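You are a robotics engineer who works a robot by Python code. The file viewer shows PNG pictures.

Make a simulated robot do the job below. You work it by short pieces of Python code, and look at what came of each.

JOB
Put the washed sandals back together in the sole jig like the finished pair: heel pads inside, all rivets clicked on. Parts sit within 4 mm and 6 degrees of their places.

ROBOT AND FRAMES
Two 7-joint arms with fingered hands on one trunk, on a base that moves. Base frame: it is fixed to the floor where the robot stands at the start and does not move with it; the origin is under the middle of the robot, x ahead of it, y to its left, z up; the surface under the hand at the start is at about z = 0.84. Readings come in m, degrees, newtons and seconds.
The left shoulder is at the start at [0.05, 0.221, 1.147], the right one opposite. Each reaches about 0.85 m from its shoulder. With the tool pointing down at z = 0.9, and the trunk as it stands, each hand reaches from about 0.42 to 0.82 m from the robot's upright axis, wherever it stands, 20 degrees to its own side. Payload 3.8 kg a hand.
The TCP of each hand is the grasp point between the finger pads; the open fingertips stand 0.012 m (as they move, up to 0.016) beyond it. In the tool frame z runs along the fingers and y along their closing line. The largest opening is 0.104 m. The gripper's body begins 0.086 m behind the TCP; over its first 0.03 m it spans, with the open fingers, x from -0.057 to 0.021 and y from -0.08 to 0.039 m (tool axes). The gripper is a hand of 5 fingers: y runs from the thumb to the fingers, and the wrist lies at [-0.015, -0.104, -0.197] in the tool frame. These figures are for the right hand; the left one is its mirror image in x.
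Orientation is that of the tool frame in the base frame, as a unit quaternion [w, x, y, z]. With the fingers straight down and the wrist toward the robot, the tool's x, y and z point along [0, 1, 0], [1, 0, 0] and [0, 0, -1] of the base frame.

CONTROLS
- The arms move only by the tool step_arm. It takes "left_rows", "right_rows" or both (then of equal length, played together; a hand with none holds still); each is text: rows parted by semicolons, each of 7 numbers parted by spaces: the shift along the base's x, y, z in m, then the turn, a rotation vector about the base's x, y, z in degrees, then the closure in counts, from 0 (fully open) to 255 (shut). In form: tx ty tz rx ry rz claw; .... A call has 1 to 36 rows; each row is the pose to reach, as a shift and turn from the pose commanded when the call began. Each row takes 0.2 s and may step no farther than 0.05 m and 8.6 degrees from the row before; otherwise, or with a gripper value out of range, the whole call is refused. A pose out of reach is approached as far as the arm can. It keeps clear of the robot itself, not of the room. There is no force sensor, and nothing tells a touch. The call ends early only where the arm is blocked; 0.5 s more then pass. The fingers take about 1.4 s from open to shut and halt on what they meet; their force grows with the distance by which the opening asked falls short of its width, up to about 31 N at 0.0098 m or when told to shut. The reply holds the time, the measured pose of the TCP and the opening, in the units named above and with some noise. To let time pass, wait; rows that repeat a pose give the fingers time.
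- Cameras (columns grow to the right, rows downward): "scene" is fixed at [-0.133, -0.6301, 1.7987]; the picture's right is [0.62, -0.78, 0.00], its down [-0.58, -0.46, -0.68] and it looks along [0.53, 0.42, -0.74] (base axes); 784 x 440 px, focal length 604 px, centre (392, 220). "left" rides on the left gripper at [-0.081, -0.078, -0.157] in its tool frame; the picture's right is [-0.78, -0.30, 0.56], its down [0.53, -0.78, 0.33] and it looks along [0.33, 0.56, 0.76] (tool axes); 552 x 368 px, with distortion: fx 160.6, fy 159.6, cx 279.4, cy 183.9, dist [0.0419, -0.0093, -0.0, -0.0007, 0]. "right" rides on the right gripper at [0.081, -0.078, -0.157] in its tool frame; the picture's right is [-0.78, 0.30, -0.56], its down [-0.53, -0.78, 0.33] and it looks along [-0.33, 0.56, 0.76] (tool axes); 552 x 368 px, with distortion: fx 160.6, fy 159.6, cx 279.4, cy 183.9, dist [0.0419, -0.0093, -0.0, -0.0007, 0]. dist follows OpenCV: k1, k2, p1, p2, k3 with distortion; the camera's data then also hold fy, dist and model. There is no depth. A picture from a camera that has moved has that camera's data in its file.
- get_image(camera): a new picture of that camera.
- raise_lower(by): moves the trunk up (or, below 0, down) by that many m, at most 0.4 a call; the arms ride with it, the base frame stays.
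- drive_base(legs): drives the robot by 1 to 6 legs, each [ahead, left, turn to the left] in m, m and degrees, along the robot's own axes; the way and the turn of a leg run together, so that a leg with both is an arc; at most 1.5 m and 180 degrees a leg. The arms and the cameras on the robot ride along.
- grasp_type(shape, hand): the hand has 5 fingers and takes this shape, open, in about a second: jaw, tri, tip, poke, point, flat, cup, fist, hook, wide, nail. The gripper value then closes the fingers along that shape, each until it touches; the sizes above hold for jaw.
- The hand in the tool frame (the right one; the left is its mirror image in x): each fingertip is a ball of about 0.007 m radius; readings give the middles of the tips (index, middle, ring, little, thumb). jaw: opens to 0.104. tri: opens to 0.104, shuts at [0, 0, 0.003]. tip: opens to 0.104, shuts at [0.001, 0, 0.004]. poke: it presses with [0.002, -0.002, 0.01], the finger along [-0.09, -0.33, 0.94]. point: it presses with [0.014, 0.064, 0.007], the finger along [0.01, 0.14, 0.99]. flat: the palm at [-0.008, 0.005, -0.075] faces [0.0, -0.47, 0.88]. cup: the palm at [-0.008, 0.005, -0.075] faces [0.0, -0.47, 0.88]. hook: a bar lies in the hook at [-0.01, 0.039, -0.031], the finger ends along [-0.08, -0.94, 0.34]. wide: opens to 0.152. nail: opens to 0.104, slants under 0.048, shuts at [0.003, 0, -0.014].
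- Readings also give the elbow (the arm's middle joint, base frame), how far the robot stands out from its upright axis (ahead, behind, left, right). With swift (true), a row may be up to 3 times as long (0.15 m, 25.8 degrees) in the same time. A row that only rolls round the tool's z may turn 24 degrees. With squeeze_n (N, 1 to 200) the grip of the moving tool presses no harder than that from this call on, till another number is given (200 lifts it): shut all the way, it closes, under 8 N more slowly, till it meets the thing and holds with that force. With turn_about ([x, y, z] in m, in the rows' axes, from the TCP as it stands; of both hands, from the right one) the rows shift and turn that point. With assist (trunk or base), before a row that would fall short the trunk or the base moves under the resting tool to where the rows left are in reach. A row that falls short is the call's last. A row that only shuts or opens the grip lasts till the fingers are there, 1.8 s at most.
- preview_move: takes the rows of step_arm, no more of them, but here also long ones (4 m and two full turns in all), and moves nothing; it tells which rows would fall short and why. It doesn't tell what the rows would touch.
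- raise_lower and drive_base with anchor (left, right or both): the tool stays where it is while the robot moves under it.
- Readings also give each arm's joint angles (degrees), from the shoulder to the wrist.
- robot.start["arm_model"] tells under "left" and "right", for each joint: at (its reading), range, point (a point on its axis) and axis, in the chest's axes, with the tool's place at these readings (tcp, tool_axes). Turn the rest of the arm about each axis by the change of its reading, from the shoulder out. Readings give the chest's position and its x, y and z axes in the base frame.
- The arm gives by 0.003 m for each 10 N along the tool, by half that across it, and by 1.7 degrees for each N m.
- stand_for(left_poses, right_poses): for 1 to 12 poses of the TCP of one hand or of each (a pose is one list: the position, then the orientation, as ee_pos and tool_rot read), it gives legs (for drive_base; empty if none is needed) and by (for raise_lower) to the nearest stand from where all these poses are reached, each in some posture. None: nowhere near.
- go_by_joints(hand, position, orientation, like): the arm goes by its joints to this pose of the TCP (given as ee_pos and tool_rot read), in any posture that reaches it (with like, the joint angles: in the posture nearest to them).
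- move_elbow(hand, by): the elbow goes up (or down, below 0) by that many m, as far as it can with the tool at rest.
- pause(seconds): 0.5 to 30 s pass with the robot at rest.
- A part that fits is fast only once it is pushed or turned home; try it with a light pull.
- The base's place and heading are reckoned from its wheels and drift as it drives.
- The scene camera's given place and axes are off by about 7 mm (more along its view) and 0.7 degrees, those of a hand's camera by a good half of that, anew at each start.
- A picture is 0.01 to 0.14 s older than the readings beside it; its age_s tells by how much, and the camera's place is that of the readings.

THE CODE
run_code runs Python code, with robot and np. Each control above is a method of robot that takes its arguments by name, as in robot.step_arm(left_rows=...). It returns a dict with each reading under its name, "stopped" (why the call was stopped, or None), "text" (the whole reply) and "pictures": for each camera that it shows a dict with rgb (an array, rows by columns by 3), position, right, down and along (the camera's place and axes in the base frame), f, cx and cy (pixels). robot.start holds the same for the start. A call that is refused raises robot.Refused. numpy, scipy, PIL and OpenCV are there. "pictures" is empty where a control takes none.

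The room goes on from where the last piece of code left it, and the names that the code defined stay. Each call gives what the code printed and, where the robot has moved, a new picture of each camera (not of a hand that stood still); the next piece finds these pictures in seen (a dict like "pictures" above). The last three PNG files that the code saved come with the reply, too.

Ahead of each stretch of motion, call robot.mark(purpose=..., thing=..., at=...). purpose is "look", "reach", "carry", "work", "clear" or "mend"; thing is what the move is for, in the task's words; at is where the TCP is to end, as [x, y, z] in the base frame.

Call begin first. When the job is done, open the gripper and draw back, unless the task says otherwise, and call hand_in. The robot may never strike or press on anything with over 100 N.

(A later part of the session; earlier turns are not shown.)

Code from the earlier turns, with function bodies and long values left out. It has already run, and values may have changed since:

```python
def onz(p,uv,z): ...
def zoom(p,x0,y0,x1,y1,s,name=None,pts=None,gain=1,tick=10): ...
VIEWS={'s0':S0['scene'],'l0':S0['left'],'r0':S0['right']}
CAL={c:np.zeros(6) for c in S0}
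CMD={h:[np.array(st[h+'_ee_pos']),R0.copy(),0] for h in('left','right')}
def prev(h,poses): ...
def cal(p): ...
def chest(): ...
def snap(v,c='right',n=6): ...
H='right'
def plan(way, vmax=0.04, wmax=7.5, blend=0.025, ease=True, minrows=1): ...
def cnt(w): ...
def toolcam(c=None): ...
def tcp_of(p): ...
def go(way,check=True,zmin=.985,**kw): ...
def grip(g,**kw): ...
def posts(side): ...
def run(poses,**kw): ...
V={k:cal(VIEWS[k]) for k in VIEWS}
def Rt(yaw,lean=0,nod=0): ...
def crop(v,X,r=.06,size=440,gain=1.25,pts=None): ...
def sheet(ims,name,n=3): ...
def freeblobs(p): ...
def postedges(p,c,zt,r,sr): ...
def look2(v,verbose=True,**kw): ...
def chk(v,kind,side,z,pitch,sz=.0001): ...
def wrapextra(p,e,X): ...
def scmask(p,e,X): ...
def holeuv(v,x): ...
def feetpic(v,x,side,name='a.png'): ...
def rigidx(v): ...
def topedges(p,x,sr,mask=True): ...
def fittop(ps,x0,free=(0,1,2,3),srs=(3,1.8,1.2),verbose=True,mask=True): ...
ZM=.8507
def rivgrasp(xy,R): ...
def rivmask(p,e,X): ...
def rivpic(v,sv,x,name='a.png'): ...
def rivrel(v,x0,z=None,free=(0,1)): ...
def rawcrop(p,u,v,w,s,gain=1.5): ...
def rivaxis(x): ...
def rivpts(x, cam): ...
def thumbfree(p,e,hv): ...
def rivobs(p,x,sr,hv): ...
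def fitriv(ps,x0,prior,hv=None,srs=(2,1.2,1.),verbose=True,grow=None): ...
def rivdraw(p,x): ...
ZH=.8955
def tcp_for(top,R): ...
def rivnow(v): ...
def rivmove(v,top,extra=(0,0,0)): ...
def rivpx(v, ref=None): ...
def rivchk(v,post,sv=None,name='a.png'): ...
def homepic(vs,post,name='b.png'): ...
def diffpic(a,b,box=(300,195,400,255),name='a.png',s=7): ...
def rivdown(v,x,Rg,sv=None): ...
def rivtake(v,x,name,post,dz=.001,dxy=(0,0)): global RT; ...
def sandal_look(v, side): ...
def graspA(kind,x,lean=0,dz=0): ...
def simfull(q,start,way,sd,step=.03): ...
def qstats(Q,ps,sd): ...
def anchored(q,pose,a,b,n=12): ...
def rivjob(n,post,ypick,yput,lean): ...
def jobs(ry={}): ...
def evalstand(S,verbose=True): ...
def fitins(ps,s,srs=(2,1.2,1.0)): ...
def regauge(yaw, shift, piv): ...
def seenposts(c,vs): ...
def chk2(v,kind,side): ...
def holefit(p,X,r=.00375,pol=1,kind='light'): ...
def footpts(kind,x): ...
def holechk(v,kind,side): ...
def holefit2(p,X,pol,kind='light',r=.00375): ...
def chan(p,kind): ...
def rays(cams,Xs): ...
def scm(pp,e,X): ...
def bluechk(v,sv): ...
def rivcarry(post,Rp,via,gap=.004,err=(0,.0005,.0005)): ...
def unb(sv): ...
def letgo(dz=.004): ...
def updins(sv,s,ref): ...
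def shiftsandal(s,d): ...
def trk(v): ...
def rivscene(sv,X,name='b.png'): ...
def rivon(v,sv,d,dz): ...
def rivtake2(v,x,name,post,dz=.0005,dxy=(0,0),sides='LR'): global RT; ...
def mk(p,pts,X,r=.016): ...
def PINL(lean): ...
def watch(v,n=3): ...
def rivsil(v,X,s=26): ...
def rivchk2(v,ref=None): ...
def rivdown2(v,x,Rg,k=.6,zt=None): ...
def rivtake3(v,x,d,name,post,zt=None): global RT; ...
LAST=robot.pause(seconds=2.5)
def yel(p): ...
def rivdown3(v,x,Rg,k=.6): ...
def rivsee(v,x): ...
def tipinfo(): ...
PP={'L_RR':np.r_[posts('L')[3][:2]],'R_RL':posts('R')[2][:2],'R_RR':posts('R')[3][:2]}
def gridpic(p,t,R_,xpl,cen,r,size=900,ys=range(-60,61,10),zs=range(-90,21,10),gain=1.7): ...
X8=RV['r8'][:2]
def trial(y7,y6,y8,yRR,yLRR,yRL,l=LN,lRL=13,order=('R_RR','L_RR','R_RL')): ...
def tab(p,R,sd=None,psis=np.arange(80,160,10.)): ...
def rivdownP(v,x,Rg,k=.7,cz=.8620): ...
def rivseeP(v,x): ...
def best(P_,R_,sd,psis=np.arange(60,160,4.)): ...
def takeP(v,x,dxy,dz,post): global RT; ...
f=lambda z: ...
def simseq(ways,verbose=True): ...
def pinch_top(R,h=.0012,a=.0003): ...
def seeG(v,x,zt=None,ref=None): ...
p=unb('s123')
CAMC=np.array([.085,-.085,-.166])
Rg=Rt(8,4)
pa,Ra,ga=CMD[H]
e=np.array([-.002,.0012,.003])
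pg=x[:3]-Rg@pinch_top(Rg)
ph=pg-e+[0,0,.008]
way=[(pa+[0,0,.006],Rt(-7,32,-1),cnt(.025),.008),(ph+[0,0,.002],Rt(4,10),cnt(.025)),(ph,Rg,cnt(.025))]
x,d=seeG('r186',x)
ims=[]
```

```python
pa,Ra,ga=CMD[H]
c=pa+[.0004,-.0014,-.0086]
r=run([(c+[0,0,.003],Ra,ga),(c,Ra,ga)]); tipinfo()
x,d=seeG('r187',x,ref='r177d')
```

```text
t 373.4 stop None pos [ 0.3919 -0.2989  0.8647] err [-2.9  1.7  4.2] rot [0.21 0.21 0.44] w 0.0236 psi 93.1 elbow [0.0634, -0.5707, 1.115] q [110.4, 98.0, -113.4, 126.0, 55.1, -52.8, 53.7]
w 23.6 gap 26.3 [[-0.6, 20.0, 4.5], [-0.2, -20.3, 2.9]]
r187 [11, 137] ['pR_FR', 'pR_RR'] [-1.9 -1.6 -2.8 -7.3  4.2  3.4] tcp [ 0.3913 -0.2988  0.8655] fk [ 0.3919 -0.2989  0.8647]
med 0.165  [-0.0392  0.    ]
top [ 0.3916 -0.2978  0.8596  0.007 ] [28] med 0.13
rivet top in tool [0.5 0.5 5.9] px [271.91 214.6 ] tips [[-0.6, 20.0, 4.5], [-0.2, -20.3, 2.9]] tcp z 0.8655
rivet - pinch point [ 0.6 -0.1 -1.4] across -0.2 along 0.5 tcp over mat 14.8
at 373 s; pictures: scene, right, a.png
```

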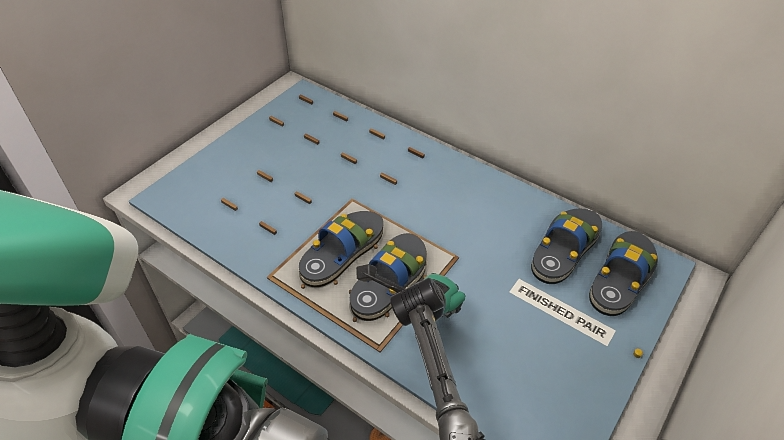

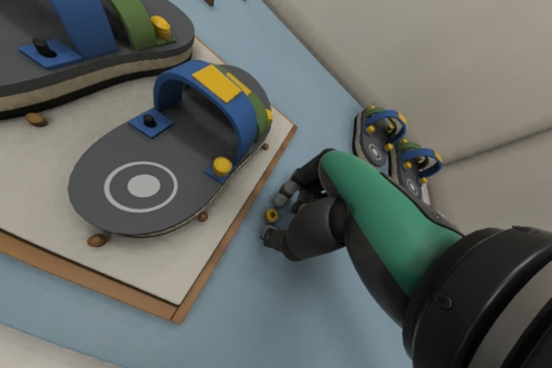

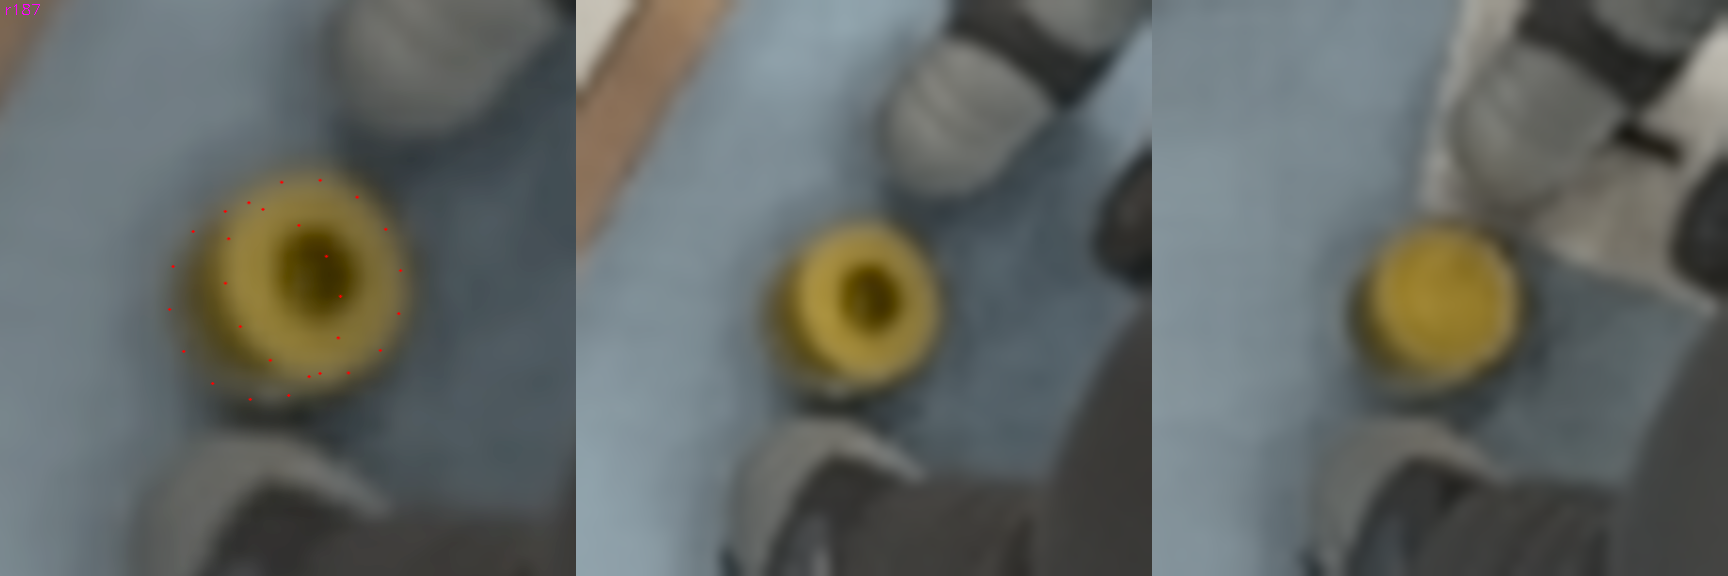

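```python
pa,Ra,ga=CMD[H]
r=run([(pa+[.0002,0,-.0016],Ra,ga)]); tipinfo()
x,d=seeG('r188',x,ref='r187')
```

```text
t 374.1 stop None pos [ 0.3923 -0.2985  0.8644] err [-2.7  2.1  5.5] rot [ 0.15 -0.04  0.43] w 0.0254 psi 93.2 elbow [0.0666, -0.5734, 1.1133] q [110.2, 97.9, -113.4, 125.8, 54.8, -52.5, 53.9]
w 25.4 gap 25.6 [[0.0, 19.3, 4.2], [-0.2, -20.3, 2.9]]
r188 [11, 137] ['pR_FR', 'pR_RR'] [-2.7 -0.7 -2.9 -6.   4.5  2.6] tcp [ 0.3915 -0.2988  0.8652] fk [ 0.3923 -0.2985  0.8644]
med 0.165  [-0.0392  0.    ]
top [ 0.3916 -0.2977  0.8596  0.007 ] [28] med 0.11
rivet top in tool [0.6 0.3 5.7] px [271.9  214.71] tips [[0.0, 19.3, 4.2], [-0.2, -20.3, 2.9]] tcp z 0.8652
rivet - pinch point [ 0.3 -0.1 -1.2] across -0.1 along 0.3 tcp over mat 14.5
at 374 s; pictures: scene, a.png
```

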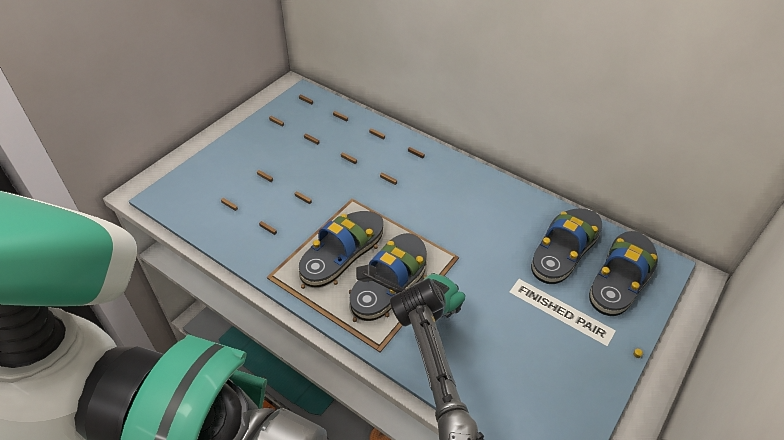

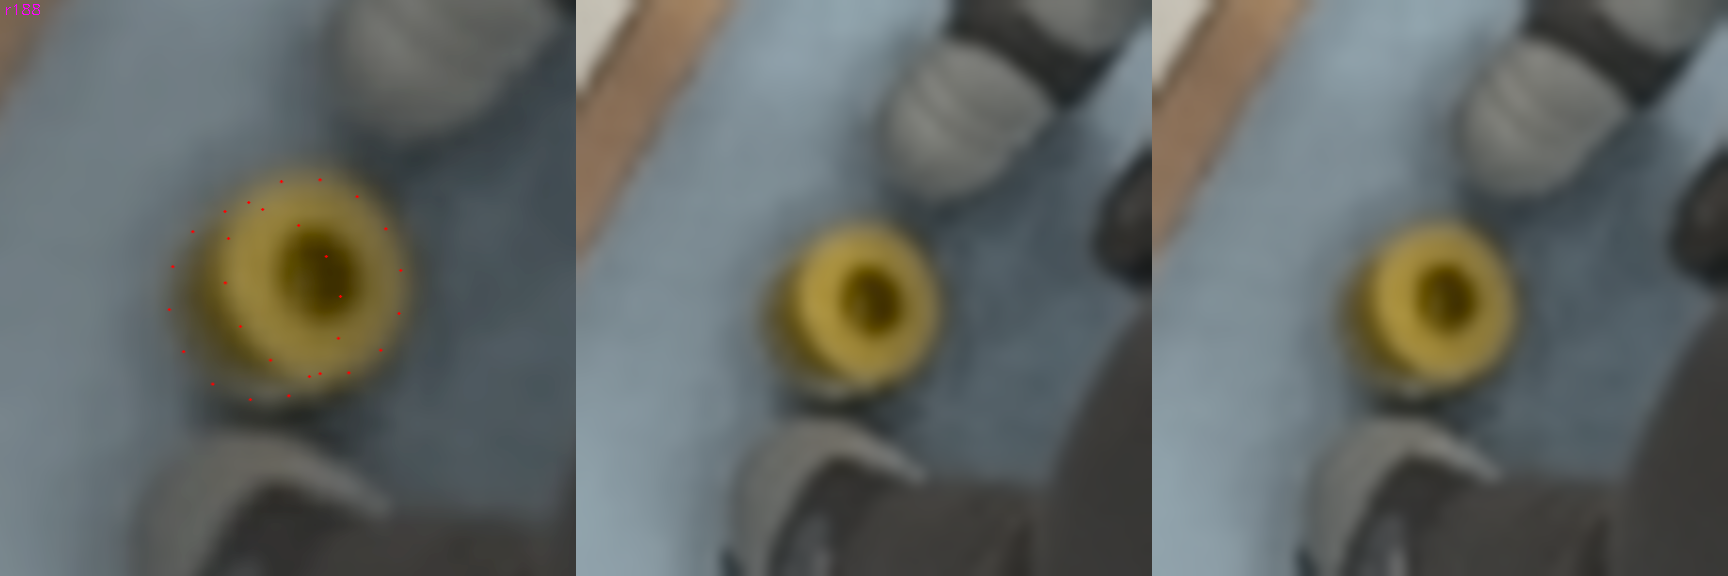

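```python
pa,Ra,ga=CMD[H]; Rg=Rt(8,4,-3)
r=run([(pa+[-.0004,0,.0027],Rg,ga)]); tipinfo()
x,d=seeG('r189',x,ref='r188')
```

```text
t 374.7 stop None pos [ 0.3943 -0.2993  0.8645] err [-0.3  1.3  2.9] rot [0.15 0.28 0.43] w 0.025 psi 92.7 elbow [0.0557, -0.5747, 1.1103] q [109.8, 99.9, -112.9, 128.1, 51.3, -51.2, 55.6]
w 25.0 gap 25.6 [[0.0, 19.3, 4.2], [-0.2, -20.3, 2.9]]
r189 [16, 134] ['pR_FR', 'pR_RR'] [-2.  -1.8 -1.1 -6.4  7.6  1.4] tcp [ 0.391  -0.2982  0.8657] fk [ 0.3943 -0.2993  0.8645]
med 0.165  [-0.0392  0.    ]
top [ 0.3918 -0.2978  0.8596  0.007 ] [28] med 0.1
rivet top in tool [-0.1  0.5  6.1] px [272.25 214.9 ] tips [[0.0, 19.3, 4.2], [-0.2, -20.3, 2.9]] tcp z 0.8657
rivet - pinch point [ 0.8 -0.7 -1.6] across -0.8 along 0.6 tcp over mat 15.0
at 375 s; pictures: scene, a.png
```

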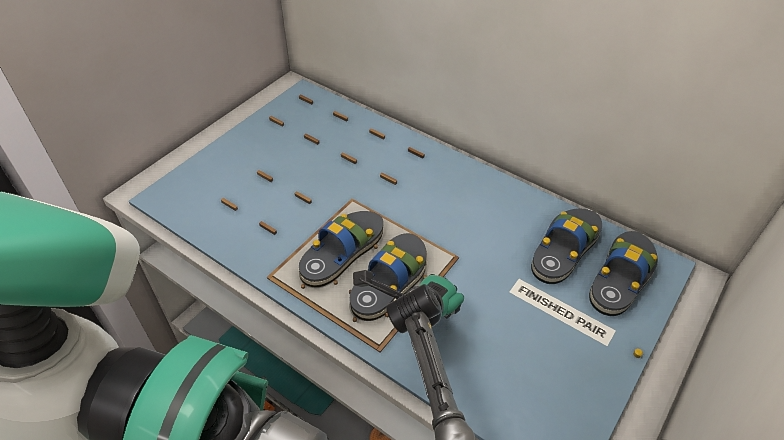

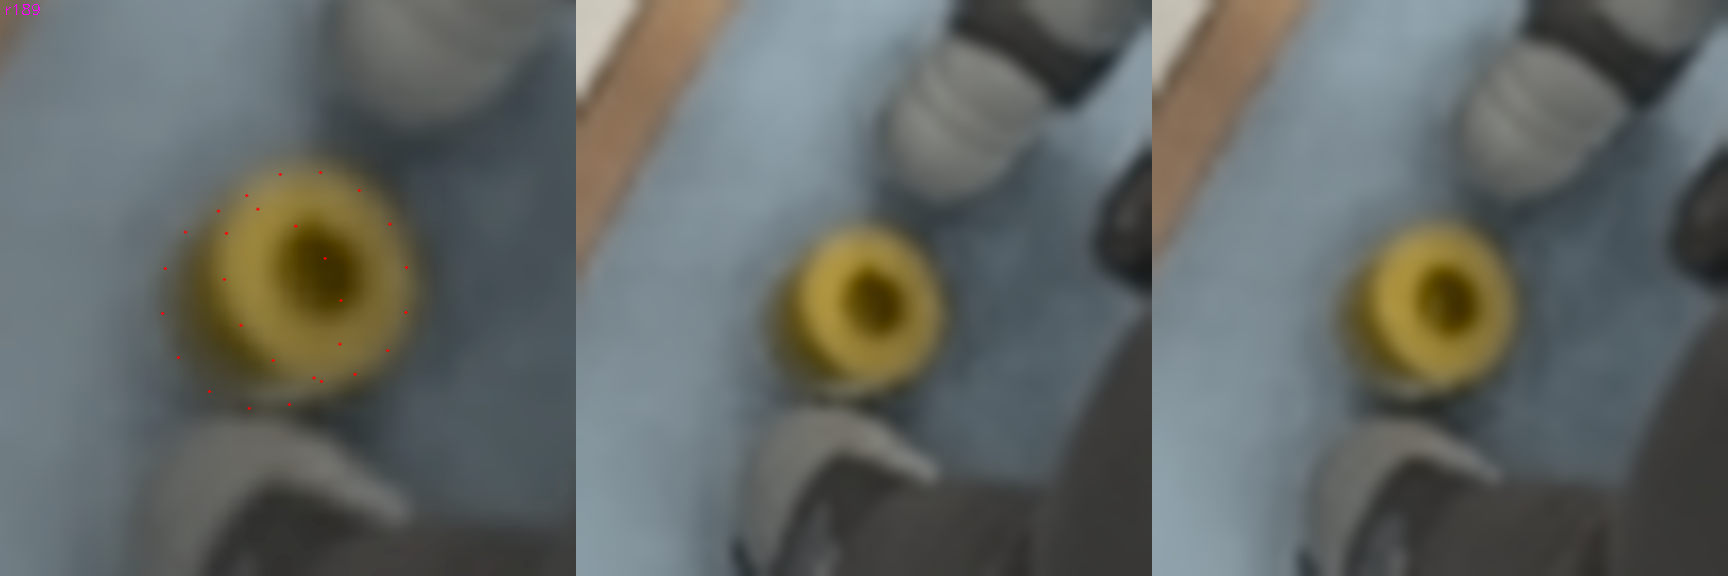

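```python
r=grip(255,squeeze_n=5); tipinfo()
snap('r190',n=8); p=trk('r190'); x=rivrel('r190',x); t,Rr=tcp_of(p); RT=(x[:3]-t)@Rr
sheet([rawcrop(V[k],272,214,20,12,1.4) for k in ['r189','r190','r115']],'a.png',3)
```

```text
t 376.2 stop None pos [ 0.3936 -0.3004  0.8644] err [-1.   0.2  2.8] rot [0.15 0.28 0.43] w 0.0122 psi 92.8 elbow [0.0566, -0.575, 1.1128] q [109.7, 99.9, -113.0, 128.0, 51.2, -51.1, 55.7]
w 12.2 gap 11.2 [[2.0, 11.5, 4.1], [0.2, -13.6, 2.3]]
r190 [16, 132] ['pR_FR', 'pR_RR'] [-2.6 -0.9 -2.8 -6.3  5.1  2.6] tcp [ 0.3912 -0.2986  0.8653] fk [ 0.3936 -0.3004  0.8644]
med 0.174  [-0.0392  0.    ]
top [ 0.3933 -0.2975  0.8596  0.007 ] [22] med 0.14
rivet top in tool [0.4 1.9 5.8] px [272.47 213.56] tips [[2.0, 11.5, 4.1], [0.2, -13.6, 2.3]] tcp z 0.8653
at 376 s; pictures: scene, right, a.png
```

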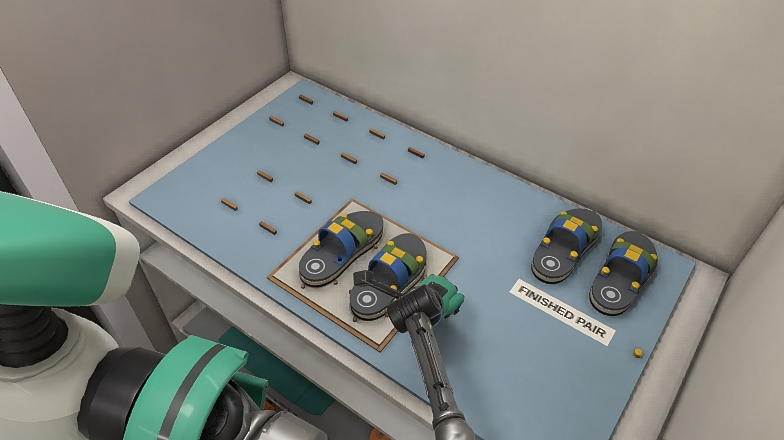

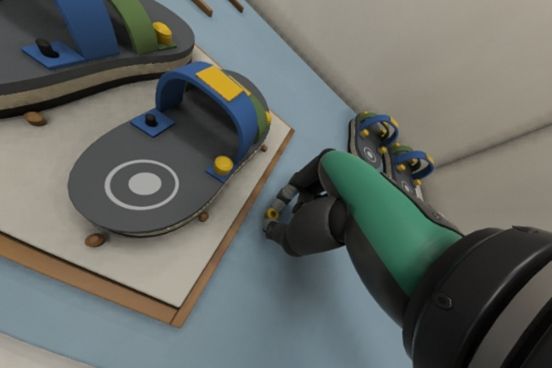

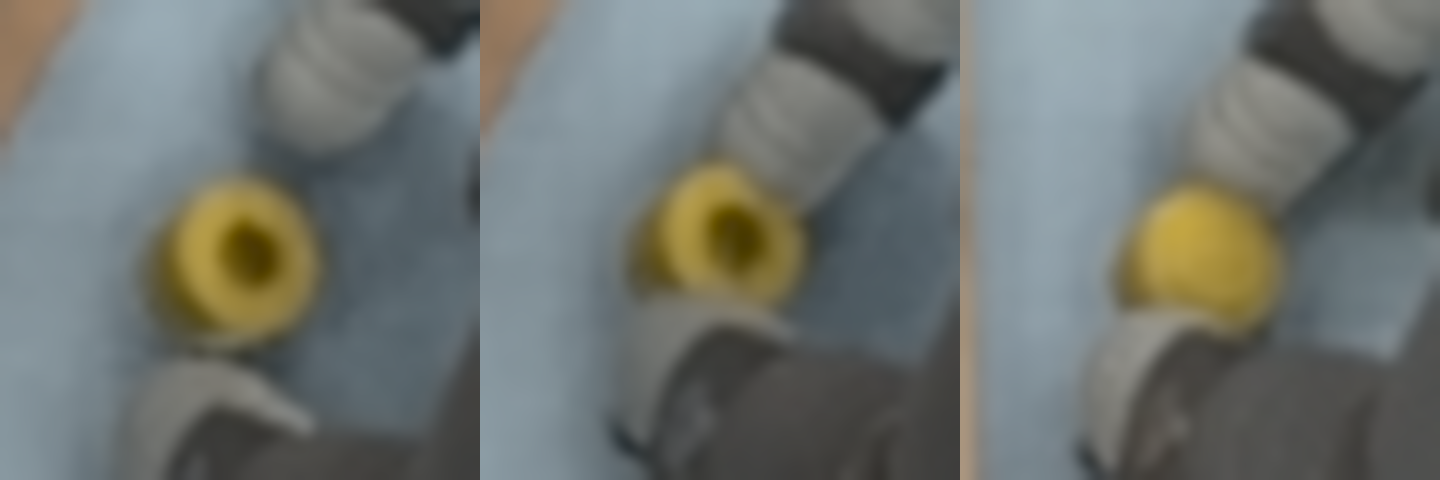

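```python
pa,Ra,ga=CMD[H]
r=run([(pa+[0,-.0005,.003],Ra,255),(pa+[0,-.001,.006],Ra,255)]); tipinfo()
snap('r191',n=8); p=trk('r191'); t,Rr=tcp_of(p); X=t+Rr@RT; x1=rivrel('r191',X,X[2])
sheet([rawcrop(V[k],272,214,20,12,1.4) for k in ['r190','r191','r115u']],'a.png',3)
```

```text
t 377.1 stop None pos [ 0.3944 -0.3013  0.8692] err [-0.2  0.3  1.6] rot [-0.01  0.27  0.34] w 0.0121 psi 92.4 elbow [0.0571, -0.5749, 1.1103] q [109.9, 100.2, -112.2, 128.2, 52.0, -51.7, 55.0]
w 12.1 gap 9.0 [[0.8, 11.9, 4.0], [0.1, -11.1, 3.0]]
r191 [18, 137] ['pR_FR', 'pR_RR'] [-1.8 -1.6 -2.8 -5.6  6.7  2.4] tcp [ 0.3918 -0.2994  0.8702] fk [ 0.3944 -0.3013  0.8692]
med 0.156  [-0.0392  0.    ]
top [ 0.394  -0.2983  0.8645  0.007 ] [19] med 0.17
rivet top in tool [0.4 2.  5.8] px [272.48 213.46] tips [[0.8, 11.9, 4.0], [0.1, -11.1, 3.0]] tcp z 0.8702
at 377 s; pictures: scene, right, a.png
```

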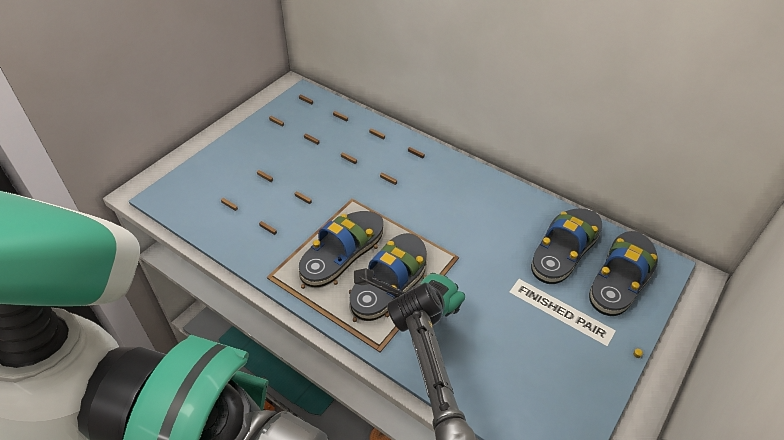

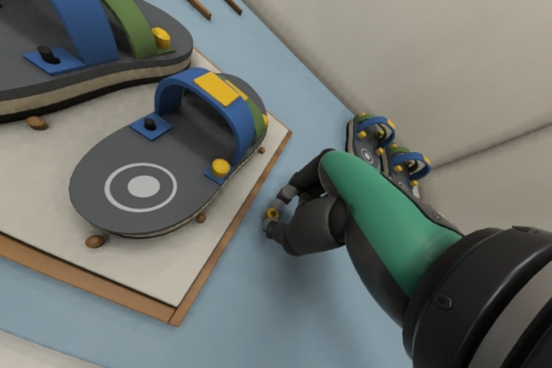

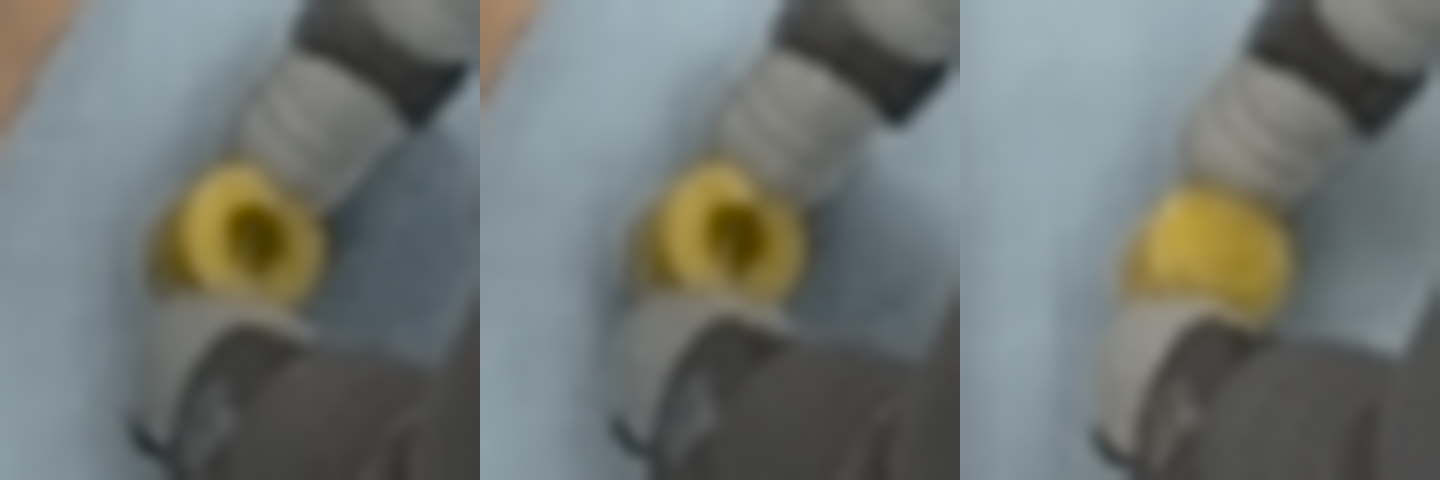

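```python
F_=np.array([.339,-.52]); pa,Ra,_=CMD[H]
robot.mark(purpose='mend',thing='upside-down rivet',at=[.339,-.52,.864])
way=[(np.array([.385,-.335,.869]),Rt(10,-3,-3),255,.02),(np.r_[F_,.869],Rt(20,-50,0),255,.03)]
Q,ps=simfull(LAST['right_joint angles'],(pa,Ra),way+[(np.r_[F_,.862],Rt(20,-70),255)],chest()); print(qstats(Q,ps,chest())); print(prev(H,plan(way+[(np.r_[F_,.862],Rt(20,-70),255)])))
r=go(way,check=False); tipinfo()
snap('r192',n=8); V['r192']=cal(VIEWS['r192']); snap('s125','scene'); V['s125']=cal(VIEWS['s125'])
sheet([rawcrop(V[k],272,214,24,12,1.4) for k in ['r191','r192']],'a.png',2)
```

```text
{'m': np.float64(6.288083216723237), 'j': np.int64(4), 'ez': np.float64(1.1075135660981443), 'ew': np.float64(0.14212287072323693), 'ww': np.float64(0.307402620369994), 'dmax': np.float64(0.32129450365265605), 'dmin': np.float64(0.28078957532782656), 'q': array([  96.,  113., -128.,  135.,  -21.,  -76.,   39.])}
every row is in reach
right fingertips at the last pose, as now bent (base frame): [[0.35, -0.52, 0.861], [0.318, -0.474, 0.891], [0.315, -0.475, 0.909], [0.314, -0.473, 0.921], [0.327, -0.527, 0.862]]
t 379.5 stop None pos [ 0.3378 -0.5214  0.869 ] err [-1.2 -1.4  0. ] rot [-0.36  0.37  0.19] w 0.0121 psi 97.7 elbow [-0.0736, -0.5869, 1.1182] q [98.0, 124.7, -114.7, 137.4, 7.1, -57.4, 28.3]
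w 12.1 gap 9.0 [[0.8, 11.9, 4.0], [0.1, -11.1, 3.0]]
at 379 s; pictures: scene, right, a.png
```

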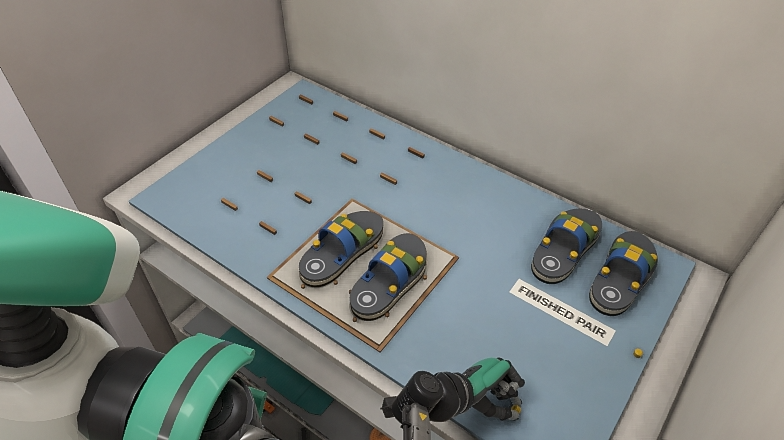

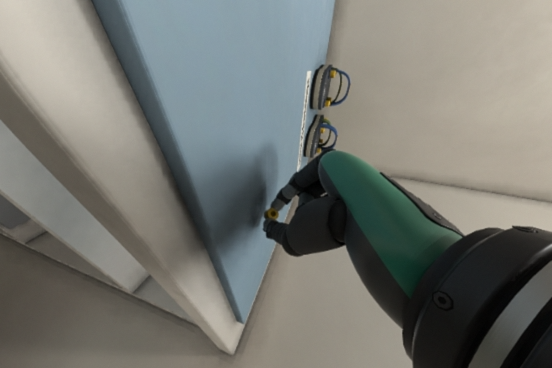

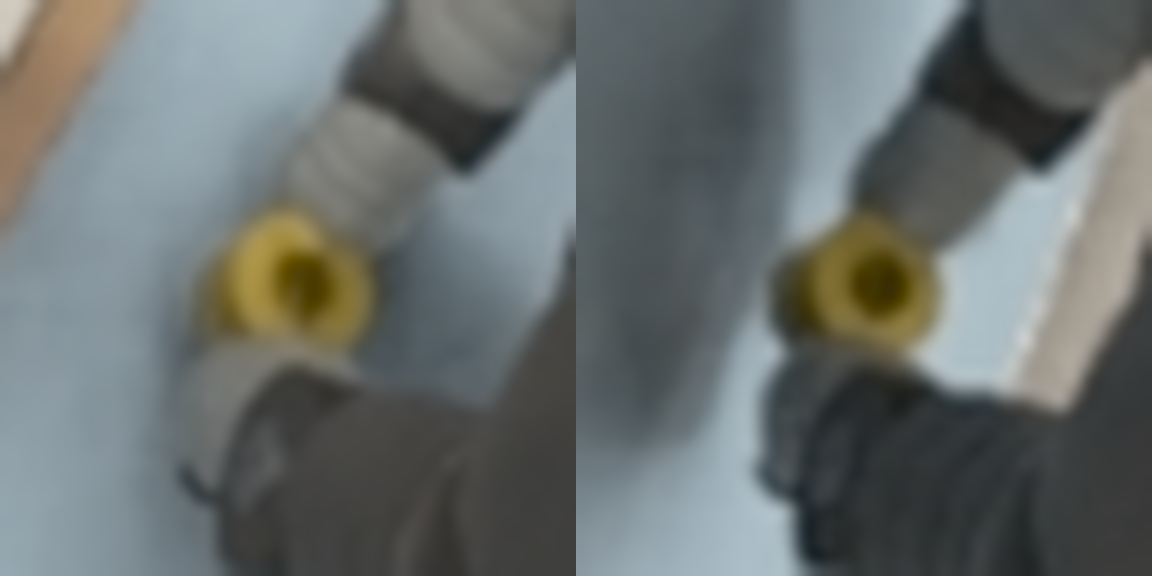

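```python
p=V['r192']; print(p['position'].round(3))
print('edge',onz(p,np.array([[0,62.],[100,200],[228,351]]),.847).round(3),'mat',onz(p,np.array([[104,0.],[170,170],[240,321]]),ZM).round(3))
for l in (-55,-60,-65,-70): print(l,(np.r_[.338,-.521,.865]+Rt(20,l)@CAMC).round(3))
zoom(p,0,0,300,368,3,'a.png',gain=1.4,tick=20)
sheet([zoom(V['s125'],370,350,540,440,7,None,gain=1.6)],'b.png',1)
```

```text
[ 0.219 -0.394  0.909]
edge [[ 0.24  -0.394  0.847]
 [ 0.24  -0.428  0.847]
 [ 0.252 -0.666  0.847]] mat [[ 0.261 -0.381  0.851]
 [ 0.261 -0.427  0.851]
 [ 0.276 -0.648  0.851]]
-55 [ 0.195 -0.376  0.891]
-60 [ 0.194 -0.375  0.874]
-65 [ 0.194 -0.375  0.858]
-70 [ 0.195 -0.376  0.842]
at 379 s; pictures: a.png, b.png
```

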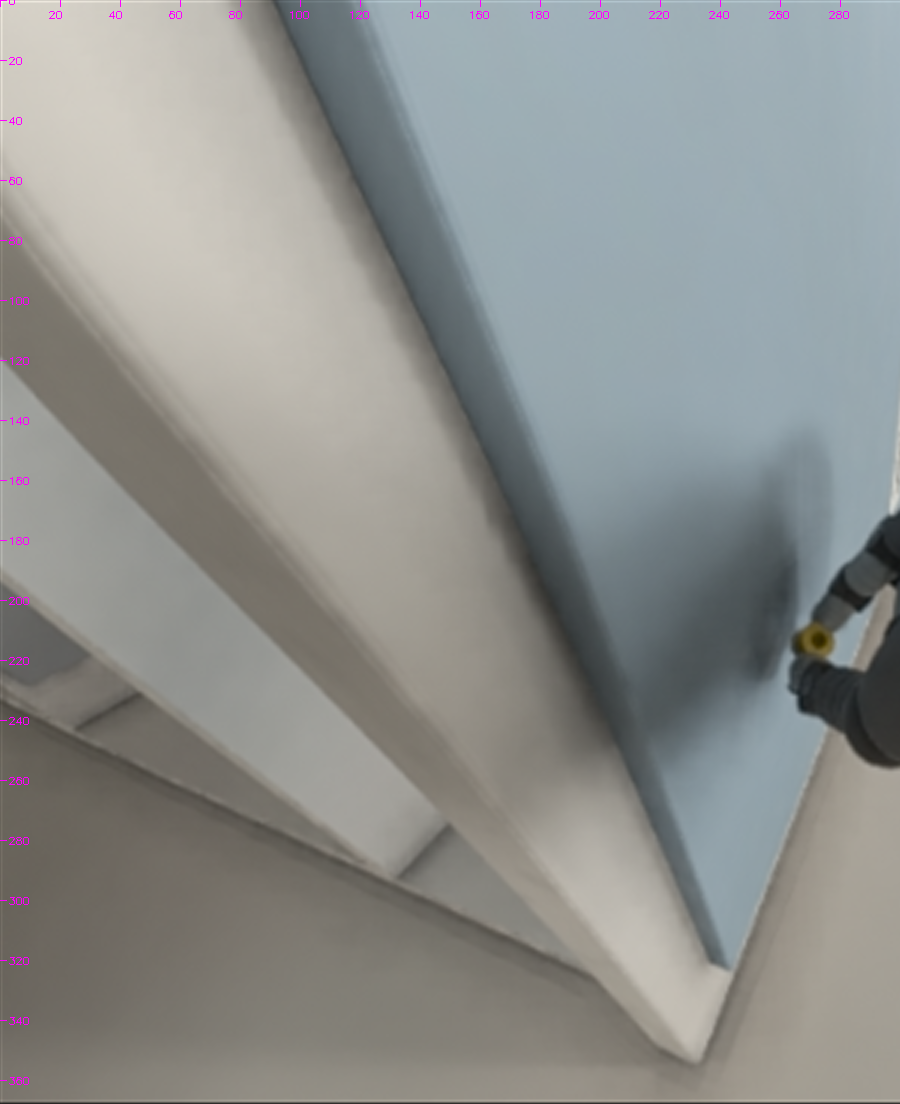

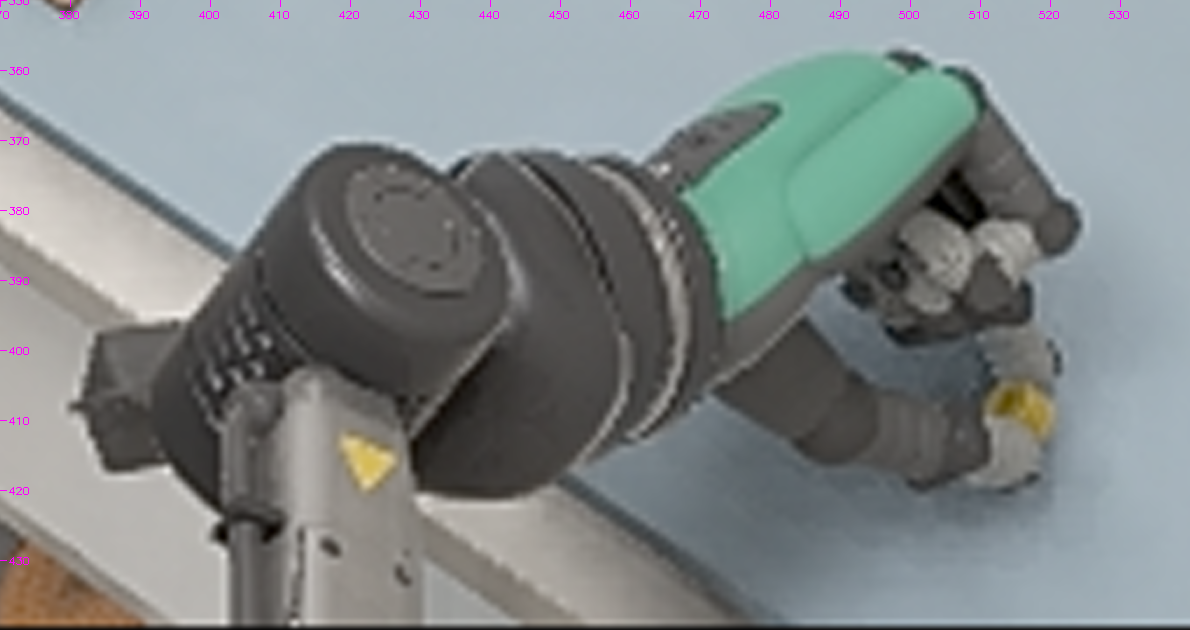

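```python
print(VIEWS['r192']['position'].round(4),toolcam()['position'],CAL['right'].round(4))
F_=np.array([.332,-.522])
way=[(np.r_[F_,.868],Rt(20,-62),255,.01),(np.r_[F_,.8645],Rt(20,-70),255,.01)]
r=go(way,check=False,wmax=5); tipinfo()
snap('r193',n=8); V['r193']=cal(VIEWS['r193']); snap('s126','scene'); V['s126']=cal(VIEWS['s126'])
sheet([rawcrop(V[k],272,214,36,10,1.6) for k in ['r192','r193']],'a.png',2); sheet([zoom(V['s126'],470,380,540,440,14,None,gain=1.6)],'b.png',1)
```

```text
[ 0.2068 -0.3845  0.9089] [ 0.07330103 -0.06968396 -0.14699579] [ 0.003   0.0011  0.0149 -0.0037  0.0042  0.0024]
t 381.3 stop None pos [ 0.3312 -0.5223  0.8661] err [-0.8 -0.3  1.6] rot [0.34 0.14 0.13] w 0.0121 psi 105.6 elbow [-0.0276, -0.5911, 1.1227] q [93.9, 114.9, -126.8, 136.8, -21.1, -75.0, 38.8]
w 12.1 gap 9.0 [[0.8, 11.9, 4.0], [0.1, -11.1, 3.0]]
at 381 s; pictures: scene, right, a.png, b.png
```

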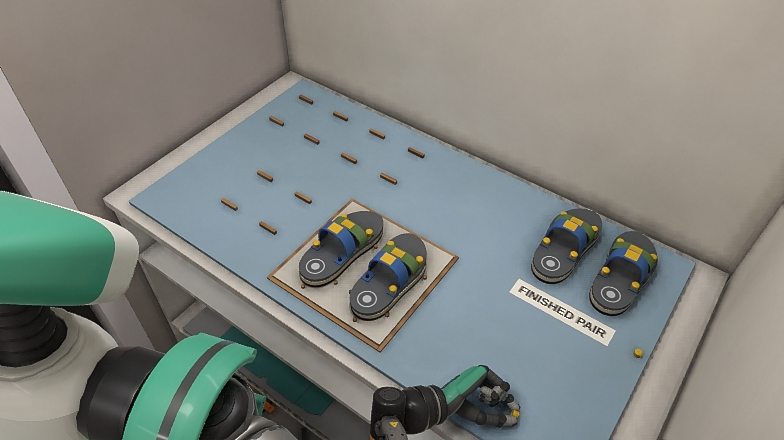

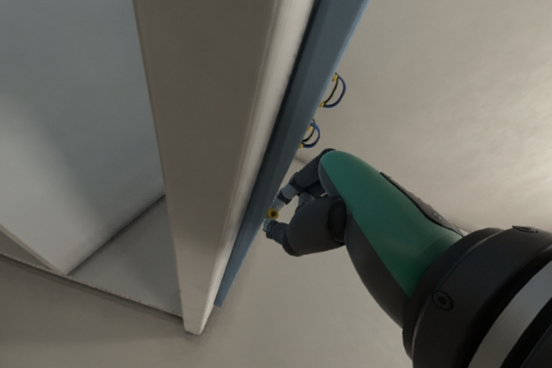

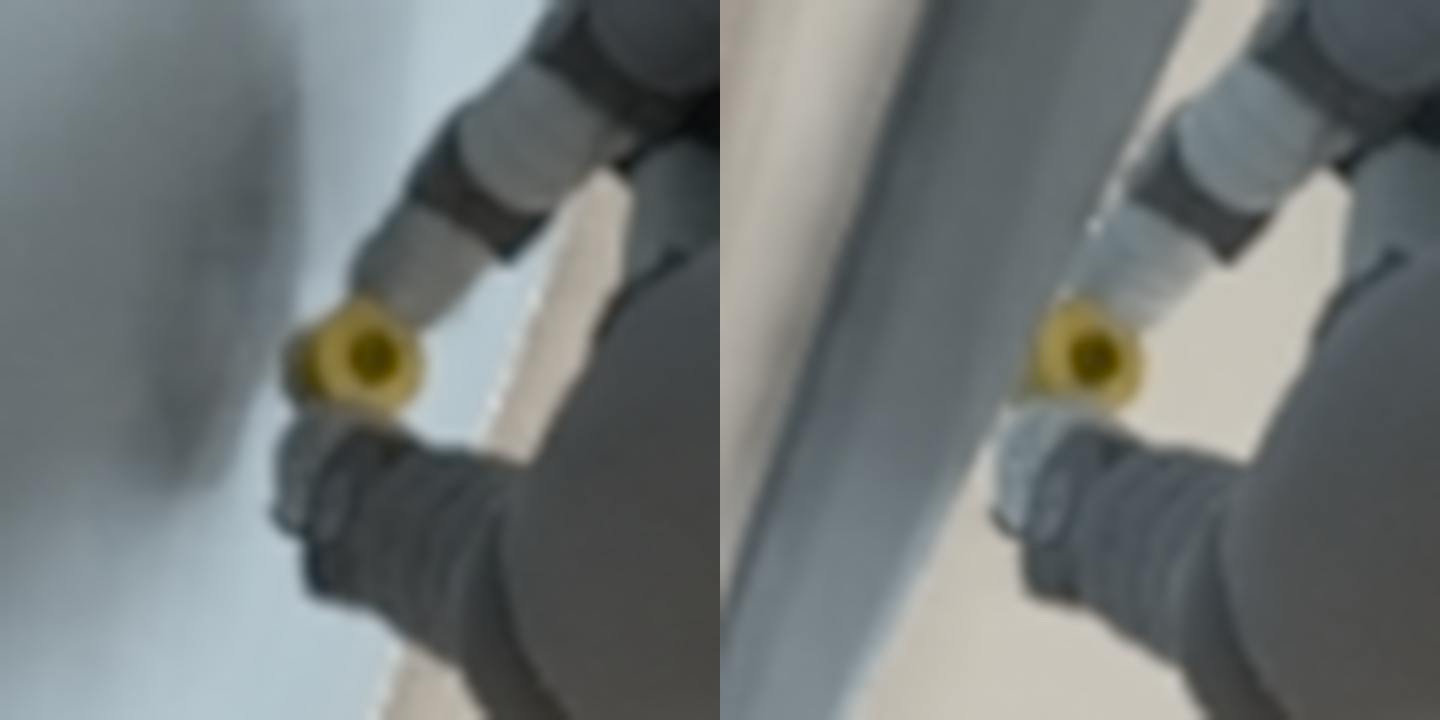

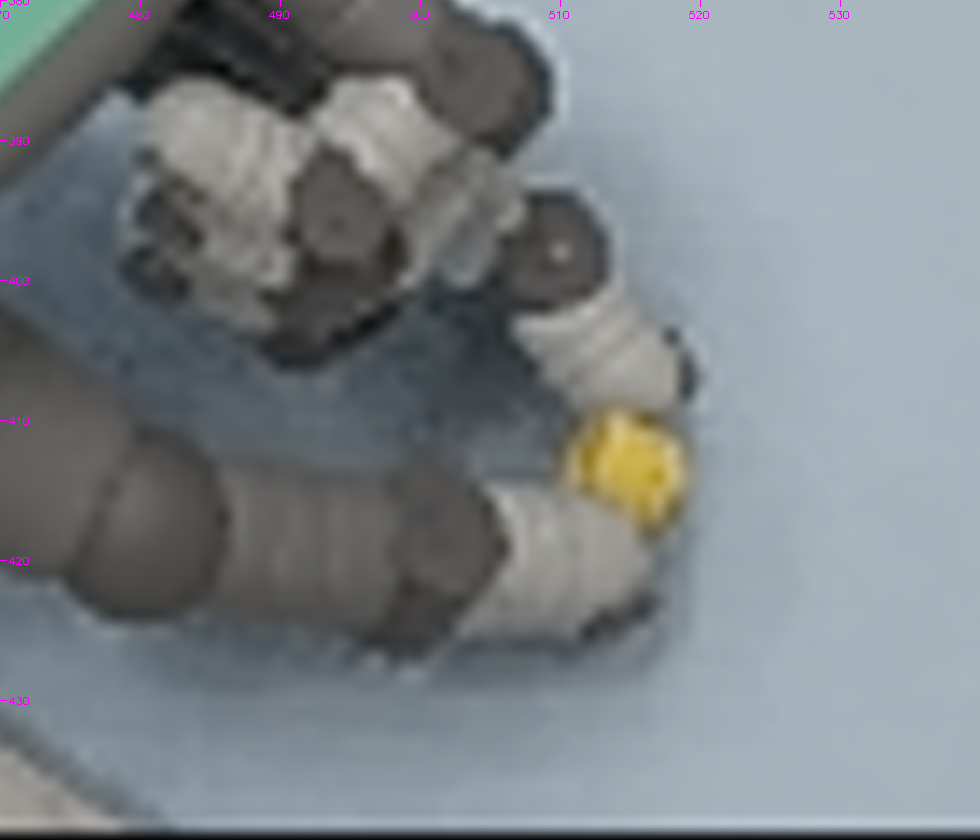

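```python
pa,Ra,_=CMD[H]
r=run([(pa-[0,0,.0015],Ra,255),(pa-[0,0,.003],Ra,255)]); tipinfo()
r=grip(cnt(.026)); tipinfo()
snap('r194',n=8); V['r194']=cal(VIEWS['r194']); snap('s127','scene',n=10); V['s127']=cal(VIEWS['s127'])
sheet([zoom(V[k],490,390,540,440,16,None,gain=1.6) for k in('s126','s127')],'b.png',2); sheet([rawcrop(V[k],272,214,36,10,1.6) for k in ['r193','r194']],'a.png',2)
```

```text
t 381.9 stop None pos [ 0.3312 -0.5222  0.8645] err [-0.8 -0.2  3. ] rot [0.23 0.1  0.25] w 0.0121 psi 106.0 elbow [-0.0257, -0.5862, 1.1217] q [93.8, 114.6, -127.1, 136.5, -21.4, -75.1, 39.2]
w 12.1 gap 9.0 [[0.8, 11.9, 4.0], [0.1, -11.1, 3.0]]
t 383.4 stop None pos [ 0.331  -0.5225  0.8643] err [-1.  -0.5  2.8] rot [0.34 0.14 0.13] w 0.0273 psi 106.0 elbow [-0.0273, -0.5884, 1.1211] q [93.8, 114.6, -127.1, 136.4, -21.4, -75.1, 39.2]
w 27.3 gap 26.7 [[0.3, 20.0, 4.0], [-0.2, -20.7, 3.5]]
at 383 s; pictures: scene, right, b.png, a.png
```

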